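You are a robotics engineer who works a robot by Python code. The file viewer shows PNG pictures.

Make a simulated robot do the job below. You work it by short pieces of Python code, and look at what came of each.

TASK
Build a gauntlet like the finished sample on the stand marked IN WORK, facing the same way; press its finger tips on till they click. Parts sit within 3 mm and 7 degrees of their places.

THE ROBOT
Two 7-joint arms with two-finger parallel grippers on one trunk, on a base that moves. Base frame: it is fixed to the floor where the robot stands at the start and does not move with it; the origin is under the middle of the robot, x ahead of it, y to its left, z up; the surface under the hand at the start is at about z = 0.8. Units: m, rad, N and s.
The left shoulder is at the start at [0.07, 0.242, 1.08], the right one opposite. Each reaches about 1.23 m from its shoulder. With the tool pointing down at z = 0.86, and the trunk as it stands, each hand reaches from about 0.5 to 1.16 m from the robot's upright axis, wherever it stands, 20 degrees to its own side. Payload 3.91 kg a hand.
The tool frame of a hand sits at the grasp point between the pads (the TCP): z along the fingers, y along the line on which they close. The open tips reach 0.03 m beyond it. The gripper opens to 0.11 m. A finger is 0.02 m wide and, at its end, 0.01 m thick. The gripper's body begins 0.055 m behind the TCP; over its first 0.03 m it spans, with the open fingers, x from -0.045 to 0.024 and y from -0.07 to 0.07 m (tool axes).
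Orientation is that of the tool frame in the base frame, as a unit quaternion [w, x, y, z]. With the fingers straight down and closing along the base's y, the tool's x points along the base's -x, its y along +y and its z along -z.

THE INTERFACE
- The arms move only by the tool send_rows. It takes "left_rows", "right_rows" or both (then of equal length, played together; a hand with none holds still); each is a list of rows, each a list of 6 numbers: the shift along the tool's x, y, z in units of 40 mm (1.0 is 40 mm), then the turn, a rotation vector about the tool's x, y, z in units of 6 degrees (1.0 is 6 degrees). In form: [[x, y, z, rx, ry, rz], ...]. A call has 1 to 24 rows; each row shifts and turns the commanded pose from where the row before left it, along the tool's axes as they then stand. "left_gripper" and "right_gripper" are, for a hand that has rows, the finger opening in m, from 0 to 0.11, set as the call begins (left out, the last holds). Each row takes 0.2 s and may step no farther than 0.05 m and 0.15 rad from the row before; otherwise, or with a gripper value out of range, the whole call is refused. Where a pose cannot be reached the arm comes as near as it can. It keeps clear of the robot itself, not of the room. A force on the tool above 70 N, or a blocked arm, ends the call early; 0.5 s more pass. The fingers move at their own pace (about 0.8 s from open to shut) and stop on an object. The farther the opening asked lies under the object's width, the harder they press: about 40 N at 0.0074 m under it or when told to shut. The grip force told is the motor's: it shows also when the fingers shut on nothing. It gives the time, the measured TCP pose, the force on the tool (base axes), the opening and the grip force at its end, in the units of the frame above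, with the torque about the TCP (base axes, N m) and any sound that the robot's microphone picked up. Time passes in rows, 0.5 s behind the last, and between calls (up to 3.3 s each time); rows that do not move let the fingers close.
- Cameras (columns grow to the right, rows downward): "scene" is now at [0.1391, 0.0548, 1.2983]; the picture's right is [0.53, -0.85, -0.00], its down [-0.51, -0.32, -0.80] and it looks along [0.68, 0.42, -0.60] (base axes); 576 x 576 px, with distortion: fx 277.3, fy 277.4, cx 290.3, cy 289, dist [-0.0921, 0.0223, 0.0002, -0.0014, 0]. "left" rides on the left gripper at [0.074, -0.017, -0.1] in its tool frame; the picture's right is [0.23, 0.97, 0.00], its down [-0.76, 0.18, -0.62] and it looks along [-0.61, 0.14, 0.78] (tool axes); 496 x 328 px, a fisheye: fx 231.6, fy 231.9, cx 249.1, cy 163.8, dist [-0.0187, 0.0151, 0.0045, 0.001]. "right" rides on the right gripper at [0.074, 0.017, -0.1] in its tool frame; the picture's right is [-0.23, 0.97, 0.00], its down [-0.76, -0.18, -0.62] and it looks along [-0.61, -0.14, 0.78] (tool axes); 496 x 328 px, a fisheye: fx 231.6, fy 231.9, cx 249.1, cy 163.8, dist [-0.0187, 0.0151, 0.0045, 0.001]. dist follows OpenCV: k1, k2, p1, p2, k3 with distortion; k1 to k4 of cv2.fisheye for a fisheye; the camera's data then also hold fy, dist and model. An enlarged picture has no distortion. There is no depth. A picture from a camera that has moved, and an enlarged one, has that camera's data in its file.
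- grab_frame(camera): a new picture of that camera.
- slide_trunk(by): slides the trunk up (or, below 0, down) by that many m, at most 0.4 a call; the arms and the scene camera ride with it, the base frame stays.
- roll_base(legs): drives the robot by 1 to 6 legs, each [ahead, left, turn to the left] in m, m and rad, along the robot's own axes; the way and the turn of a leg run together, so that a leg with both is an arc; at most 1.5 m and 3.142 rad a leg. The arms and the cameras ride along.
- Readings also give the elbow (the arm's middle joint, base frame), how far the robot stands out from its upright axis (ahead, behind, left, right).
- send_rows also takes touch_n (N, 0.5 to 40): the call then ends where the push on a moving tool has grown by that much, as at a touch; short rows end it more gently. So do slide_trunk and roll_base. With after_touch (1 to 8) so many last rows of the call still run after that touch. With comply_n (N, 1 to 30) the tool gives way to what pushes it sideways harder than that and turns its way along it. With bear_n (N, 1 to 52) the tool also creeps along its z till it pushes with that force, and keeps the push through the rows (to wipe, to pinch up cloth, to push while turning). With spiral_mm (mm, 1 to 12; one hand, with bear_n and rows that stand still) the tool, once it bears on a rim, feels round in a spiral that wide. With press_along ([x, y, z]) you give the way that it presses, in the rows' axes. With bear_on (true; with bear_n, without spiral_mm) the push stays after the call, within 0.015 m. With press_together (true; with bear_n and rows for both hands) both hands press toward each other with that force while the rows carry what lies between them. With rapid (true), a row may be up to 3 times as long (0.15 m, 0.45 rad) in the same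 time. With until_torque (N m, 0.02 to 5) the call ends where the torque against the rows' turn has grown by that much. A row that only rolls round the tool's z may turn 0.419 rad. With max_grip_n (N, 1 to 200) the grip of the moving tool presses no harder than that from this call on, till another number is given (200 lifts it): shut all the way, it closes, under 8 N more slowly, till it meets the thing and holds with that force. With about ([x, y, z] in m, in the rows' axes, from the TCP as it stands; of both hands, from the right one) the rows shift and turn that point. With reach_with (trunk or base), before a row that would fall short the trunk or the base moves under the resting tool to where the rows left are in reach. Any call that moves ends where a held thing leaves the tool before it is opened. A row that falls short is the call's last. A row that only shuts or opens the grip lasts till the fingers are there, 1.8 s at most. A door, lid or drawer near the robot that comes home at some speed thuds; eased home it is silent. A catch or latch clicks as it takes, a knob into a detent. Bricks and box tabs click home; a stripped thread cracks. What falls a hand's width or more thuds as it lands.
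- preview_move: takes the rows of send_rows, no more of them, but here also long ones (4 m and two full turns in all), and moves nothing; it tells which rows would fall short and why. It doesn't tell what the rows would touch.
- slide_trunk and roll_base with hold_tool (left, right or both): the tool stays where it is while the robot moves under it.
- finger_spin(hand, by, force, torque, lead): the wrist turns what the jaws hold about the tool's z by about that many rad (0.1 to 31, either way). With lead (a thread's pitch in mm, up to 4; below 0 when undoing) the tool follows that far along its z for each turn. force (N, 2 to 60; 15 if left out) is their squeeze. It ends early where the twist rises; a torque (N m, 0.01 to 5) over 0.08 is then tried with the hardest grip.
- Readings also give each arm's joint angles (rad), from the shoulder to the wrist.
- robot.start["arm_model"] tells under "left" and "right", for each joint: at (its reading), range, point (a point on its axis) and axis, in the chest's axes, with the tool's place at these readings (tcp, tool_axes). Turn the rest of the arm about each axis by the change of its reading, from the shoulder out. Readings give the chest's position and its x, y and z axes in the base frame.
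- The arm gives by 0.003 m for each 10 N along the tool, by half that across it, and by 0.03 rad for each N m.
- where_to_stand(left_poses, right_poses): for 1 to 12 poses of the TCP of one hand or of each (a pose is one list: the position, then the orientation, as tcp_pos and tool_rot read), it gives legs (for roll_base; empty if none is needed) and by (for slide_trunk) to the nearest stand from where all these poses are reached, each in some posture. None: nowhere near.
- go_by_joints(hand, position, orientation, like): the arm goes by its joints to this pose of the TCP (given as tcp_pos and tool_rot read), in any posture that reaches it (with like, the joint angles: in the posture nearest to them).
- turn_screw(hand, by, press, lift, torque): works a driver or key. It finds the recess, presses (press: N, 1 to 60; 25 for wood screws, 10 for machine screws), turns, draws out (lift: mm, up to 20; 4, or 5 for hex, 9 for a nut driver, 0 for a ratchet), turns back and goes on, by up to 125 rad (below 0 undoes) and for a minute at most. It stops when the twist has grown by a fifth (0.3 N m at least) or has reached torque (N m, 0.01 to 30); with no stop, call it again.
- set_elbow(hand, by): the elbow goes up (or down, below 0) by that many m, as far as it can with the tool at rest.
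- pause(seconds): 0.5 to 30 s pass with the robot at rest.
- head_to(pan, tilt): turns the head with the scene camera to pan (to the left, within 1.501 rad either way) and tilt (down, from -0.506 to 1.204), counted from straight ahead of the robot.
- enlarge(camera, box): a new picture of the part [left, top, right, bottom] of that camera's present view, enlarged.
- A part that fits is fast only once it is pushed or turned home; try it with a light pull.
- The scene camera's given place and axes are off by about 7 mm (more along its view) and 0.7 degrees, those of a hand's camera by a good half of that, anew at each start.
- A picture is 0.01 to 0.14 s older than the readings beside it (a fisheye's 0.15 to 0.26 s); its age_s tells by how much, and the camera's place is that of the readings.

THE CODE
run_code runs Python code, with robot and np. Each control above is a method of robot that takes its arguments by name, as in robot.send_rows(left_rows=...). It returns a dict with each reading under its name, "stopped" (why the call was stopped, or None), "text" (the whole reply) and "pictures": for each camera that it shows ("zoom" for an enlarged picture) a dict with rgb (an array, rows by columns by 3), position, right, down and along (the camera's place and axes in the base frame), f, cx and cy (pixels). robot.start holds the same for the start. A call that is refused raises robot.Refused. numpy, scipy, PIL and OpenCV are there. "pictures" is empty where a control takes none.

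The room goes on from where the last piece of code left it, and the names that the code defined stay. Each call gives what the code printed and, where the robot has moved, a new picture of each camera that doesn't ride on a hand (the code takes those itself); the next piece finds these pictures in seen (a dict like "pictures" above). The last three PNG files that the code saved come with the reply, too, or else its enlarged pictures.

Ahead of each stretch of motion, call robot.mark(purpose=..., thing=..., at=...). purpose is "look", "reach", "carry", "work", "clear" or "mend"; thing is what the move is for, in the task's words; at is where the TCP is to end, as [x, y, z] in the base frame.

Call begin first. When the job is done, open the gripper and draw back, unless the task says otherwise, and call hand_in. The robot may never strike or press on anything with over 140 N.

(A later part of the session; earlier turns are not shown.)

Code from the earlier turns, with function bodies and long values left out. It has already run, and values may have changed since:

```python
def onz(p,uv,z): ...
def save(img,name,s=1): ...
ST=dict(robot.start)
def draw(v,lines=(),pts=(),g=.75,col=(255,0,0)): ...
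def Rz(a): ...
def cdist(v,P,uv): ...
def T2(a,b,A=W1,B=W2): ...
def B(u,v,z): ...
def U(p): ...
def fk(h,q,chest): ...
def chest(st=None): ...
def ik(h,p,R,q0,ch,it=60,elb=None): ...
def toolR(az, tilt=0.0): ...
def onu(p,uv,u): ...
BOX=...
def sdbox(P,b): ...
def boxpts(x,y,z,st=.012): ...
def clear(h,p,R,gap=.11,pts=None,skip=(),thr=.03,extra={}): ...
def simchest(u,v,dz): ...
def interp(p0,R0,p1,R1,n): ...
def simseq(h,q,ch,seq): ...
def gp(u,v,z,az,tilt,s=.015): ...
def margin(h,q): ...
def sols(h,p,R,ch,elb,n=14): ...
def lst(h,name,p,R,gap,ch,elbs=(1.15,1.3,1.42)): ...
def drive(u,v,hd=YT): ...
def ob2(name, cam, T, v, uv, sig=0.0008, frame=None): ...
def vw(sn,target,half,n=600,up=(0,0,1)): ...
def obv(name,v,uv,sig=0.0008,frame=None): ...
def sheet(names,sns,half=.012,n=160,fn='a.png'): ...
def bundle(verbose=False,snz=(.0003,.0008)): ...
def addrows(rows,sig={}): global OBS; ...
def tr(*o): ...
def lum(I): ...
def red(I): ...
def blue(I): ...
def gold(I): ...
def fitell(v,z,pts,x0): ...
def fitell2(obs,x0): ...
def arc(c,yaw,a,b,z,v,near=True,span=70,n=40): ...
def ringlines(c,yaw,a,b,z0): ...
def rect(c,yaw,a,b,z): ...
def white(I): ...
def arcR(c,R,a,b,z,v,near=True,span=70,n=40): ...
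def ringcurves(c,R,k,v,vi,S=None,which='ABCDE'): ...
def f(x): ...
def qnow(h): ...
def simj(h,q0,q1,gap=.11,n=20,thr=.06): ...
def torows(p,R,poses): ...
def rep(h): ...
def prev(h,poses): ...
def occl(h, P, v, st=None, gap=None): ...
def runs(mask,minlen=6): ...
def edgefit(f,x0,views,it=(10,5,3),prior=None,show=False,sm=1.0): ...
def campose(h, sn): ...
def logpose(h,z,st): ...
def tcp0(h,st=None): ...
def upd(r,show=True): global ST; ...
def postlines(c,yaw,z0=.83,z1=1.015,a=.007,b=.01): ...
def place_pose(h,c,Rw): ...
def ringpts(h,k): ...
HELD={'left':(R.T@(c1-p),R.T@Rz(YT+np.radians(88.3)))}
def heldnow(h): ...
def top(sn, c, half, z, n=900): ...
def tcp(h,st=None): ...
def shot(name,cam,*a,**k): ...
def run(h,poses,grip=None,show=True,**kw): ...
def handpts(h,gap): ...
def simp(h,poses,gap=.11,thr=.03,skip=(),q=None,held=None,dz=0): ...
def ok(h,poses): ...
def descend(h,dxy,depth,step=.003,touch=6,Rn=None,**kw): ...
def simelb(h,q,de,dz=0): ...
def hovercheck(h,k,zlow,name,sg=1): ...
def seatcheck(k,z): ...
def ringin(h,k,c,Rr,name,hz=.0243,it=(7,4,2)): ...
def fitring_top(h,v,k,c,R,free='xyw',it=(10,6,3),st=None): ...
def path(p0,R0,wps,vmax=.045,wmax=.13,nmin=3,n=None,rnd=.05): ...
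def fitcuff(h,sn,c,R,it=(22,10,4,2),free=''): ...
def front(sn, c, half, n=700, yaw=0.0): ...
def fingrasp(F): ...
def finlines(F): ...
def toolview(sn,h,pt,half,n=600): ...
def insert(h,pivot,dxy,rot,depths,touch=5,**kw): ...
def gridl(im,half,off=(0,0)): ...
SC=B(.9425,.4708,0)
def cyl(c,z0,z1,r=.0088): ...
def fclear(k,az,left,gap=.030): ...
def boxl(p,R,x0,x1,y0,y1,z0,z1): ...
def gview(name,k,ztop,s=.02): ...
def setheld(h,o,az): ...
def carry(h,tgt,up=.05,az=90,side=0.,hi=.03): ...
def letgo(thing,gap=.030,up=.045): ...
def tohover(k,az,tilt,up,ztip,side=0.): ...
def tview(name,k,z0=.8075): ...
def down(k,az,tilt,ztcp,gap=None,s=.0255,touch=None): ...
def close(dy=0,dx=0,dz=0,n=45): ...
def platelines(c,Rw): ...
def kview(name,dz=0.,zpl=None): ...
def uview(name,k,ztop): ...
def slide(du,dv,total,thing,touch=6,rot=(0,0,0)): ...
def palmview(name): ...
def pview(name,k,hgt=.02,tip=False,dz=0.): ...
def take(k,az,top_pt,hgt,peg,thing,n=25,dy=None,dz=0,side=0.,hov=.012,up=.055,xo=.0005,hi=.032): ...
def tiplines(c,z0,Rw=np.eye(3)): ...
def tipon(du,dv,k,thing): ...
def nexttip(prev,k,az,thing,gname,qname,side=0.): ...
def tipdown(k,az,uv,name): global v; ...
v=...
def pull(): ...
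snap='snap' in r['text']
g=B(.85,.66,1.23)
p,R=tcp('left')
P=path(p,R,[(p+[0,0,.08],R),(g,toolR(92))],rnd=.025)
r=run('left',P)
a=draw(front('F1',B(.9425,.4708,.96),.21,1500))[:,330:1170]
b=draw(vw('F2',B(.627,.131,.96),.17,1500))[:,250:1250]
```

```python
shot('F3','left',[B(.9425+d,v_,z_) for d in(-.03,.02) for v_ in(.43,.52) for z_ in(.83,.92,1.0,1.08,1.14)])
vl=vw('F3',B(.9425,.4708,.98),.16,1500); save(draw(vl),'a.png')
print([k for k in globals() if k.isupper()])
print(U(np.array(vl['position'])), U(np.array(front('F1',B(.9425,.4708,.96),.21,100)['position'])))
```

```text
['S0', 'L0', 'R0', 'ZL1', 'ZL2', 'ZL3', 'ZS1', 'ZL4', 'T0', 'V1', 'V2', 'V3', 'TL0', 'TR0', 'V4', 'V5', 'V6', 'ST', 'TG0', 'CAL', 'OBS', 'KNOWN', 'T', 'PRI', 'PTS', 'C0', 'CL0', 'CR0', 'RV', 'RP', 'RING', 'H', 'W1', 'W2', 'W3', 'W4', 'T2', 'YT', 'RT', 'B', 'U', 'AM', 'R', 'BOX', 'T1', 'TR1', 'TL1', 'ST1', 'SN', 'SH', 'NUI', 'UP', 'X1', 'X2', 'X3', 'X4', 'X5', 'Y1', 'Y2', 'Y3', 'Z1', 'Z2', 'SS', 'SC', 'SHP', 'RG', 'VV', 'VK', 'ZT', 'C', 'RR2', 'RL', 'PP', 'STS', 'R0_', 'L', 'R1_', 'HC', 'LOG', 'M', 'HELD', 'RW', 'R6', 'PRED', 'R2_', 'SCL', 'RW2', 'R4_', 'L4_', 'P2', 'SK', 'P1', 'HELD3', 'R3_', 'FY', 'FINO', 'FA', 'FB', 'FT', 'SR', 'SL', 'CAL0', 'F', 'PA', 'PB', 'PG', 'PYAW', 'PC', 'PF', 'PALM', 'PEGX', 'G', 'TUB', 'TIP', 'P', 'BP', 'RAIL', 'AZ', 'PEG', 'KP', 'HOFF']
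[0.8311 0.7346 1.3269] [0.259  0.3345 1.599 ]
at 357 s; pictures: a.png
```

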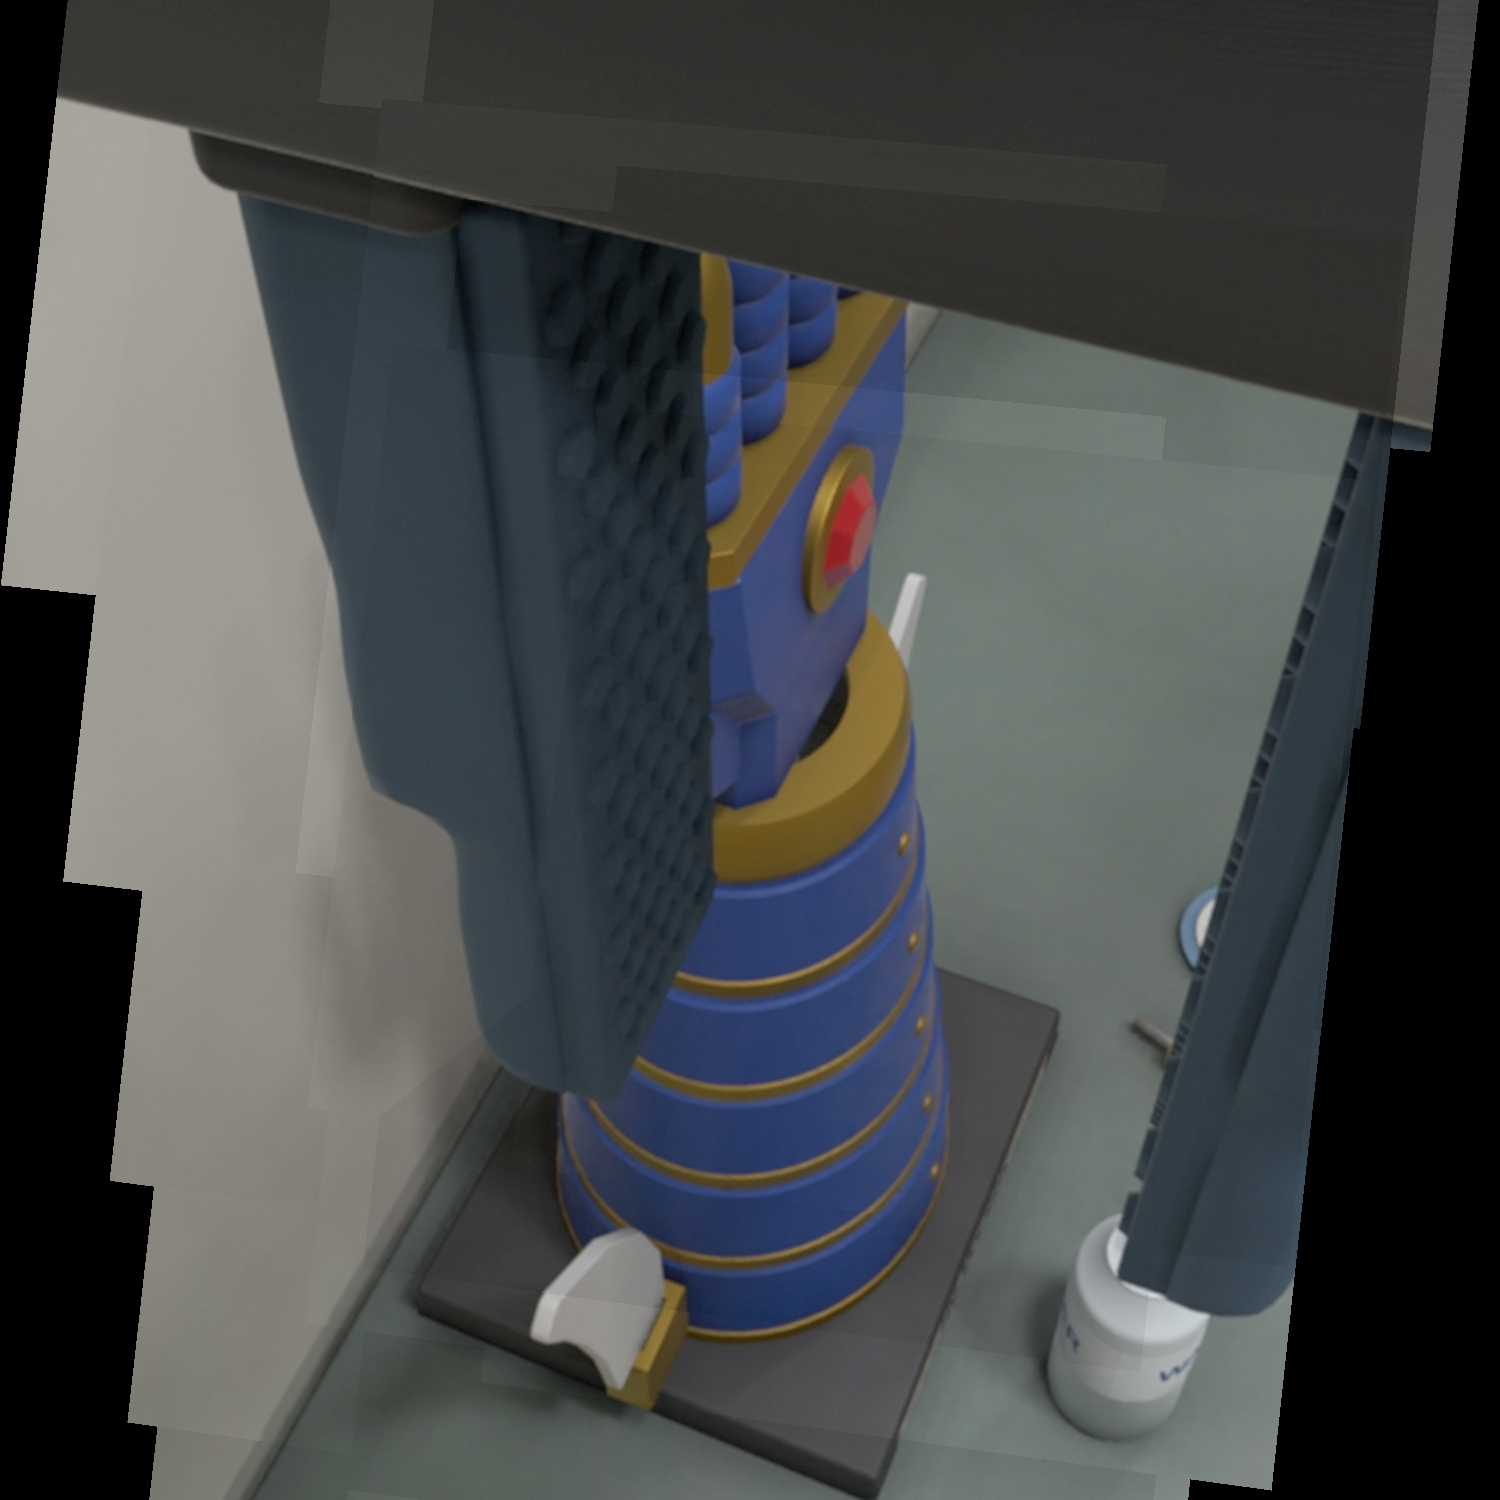

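```python
vf=front('F1',B(.9425,.4708,.96),.21,1500)
sc=[(378,1428),(378,1279),(380,1133),(380,989),(386,843)]; lf=[(935,1171),(928,1102),(920,1025),(913,940),(904,843)]
for a_,b_ in zip(sc,lf):
    o=tr((vf,(a_[0]+330,a_[1])),(vl,b_)); X=np.array(o[0] if isinstance(o,tuple) else o); print(o)
print(tr((vf,(405+330,475)),(vl,(862,535))))
print(U(SC) if np.ndim(SC)==1 and len(SC)==3 else SC)
shot('F4','scene',[B(u_,v_,.81) for u_ in(.55,.7,.85,.98) for v_ in np.arange(-.4,1.0,.16)])
A=draw(top('F4',B(.75,.25,0),.75,.80,1900))[550:1350]; 
Bm=draw(top('T2',B(.75,.25,0),.75,.80,1900))[550:1350]
save(np.vstack([A,Bm]),'a.png')
```

```text
(array([0.8899, 0.4713, 0.8333]), array([0.4, 0.4]))
(array([0.8939, 0.4722, 0.8673]), array([0.3, 0.3]))
(array([0.8981, 0.4725, 0.9008]), array([0.3, 0.3]))
(array([0.9017, 0.4732, 0.9349]), array([0.1, 0.1]))
(array([0.9062, 0.4727, 0.9687]), array([0.4, 0.4]))
(array([0.9204, 0.4709, 1.0539]), array([1., 1.]))
[0.9425 0.4708 0.    ]
at 357 s; pictures: a.png
```

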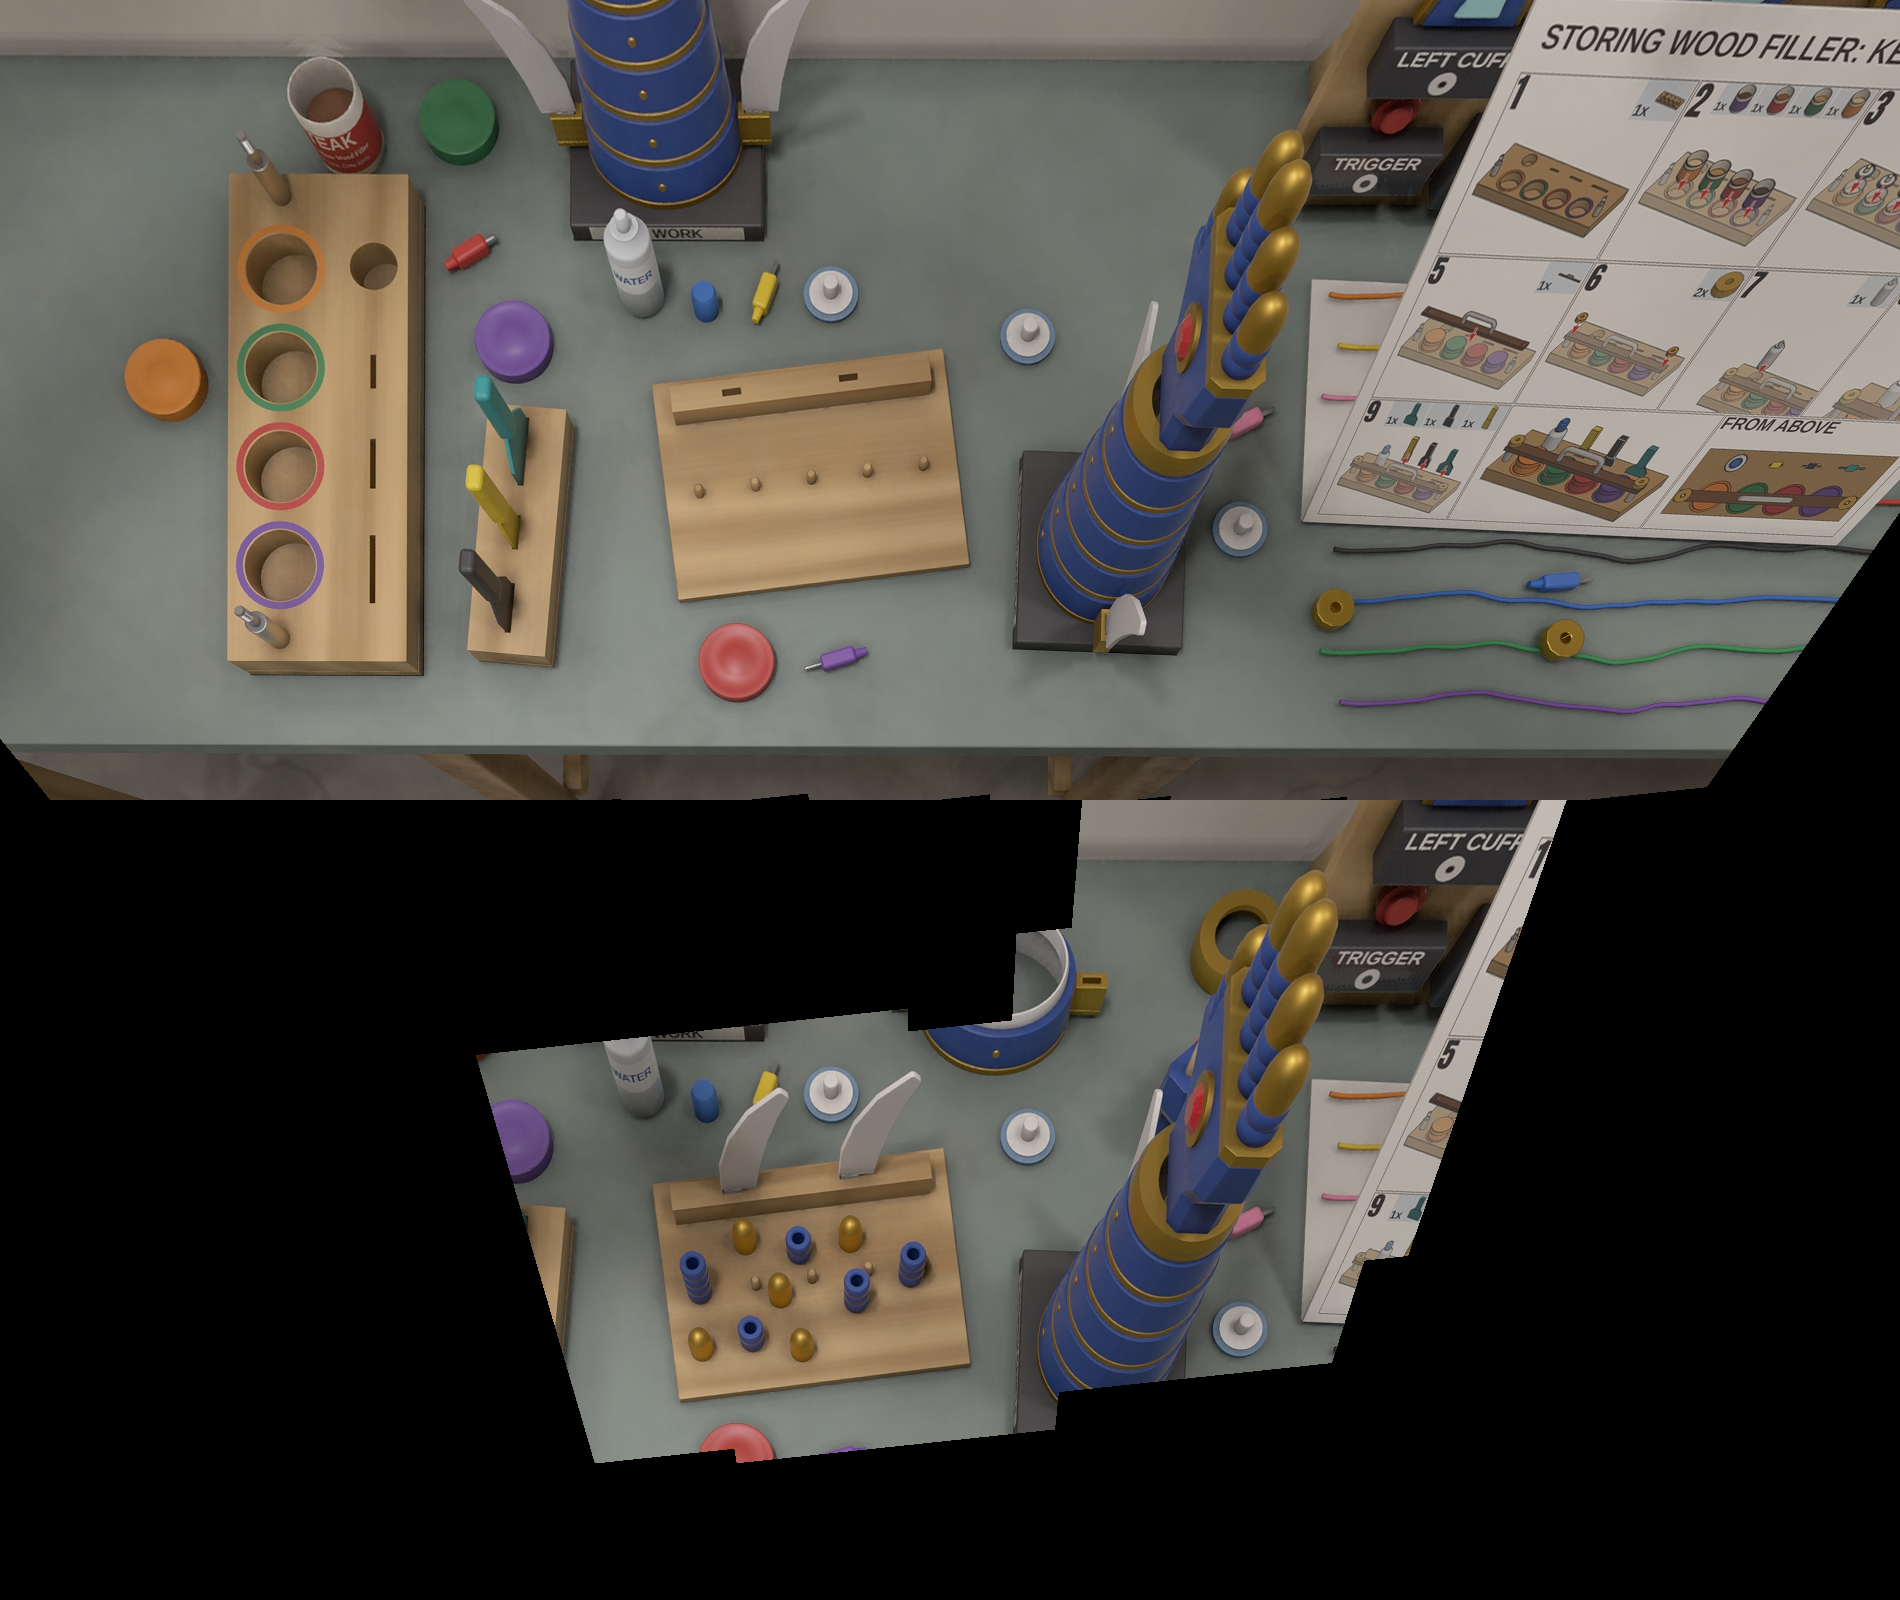

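Request:
hand_in()

```text
Handed in.
```

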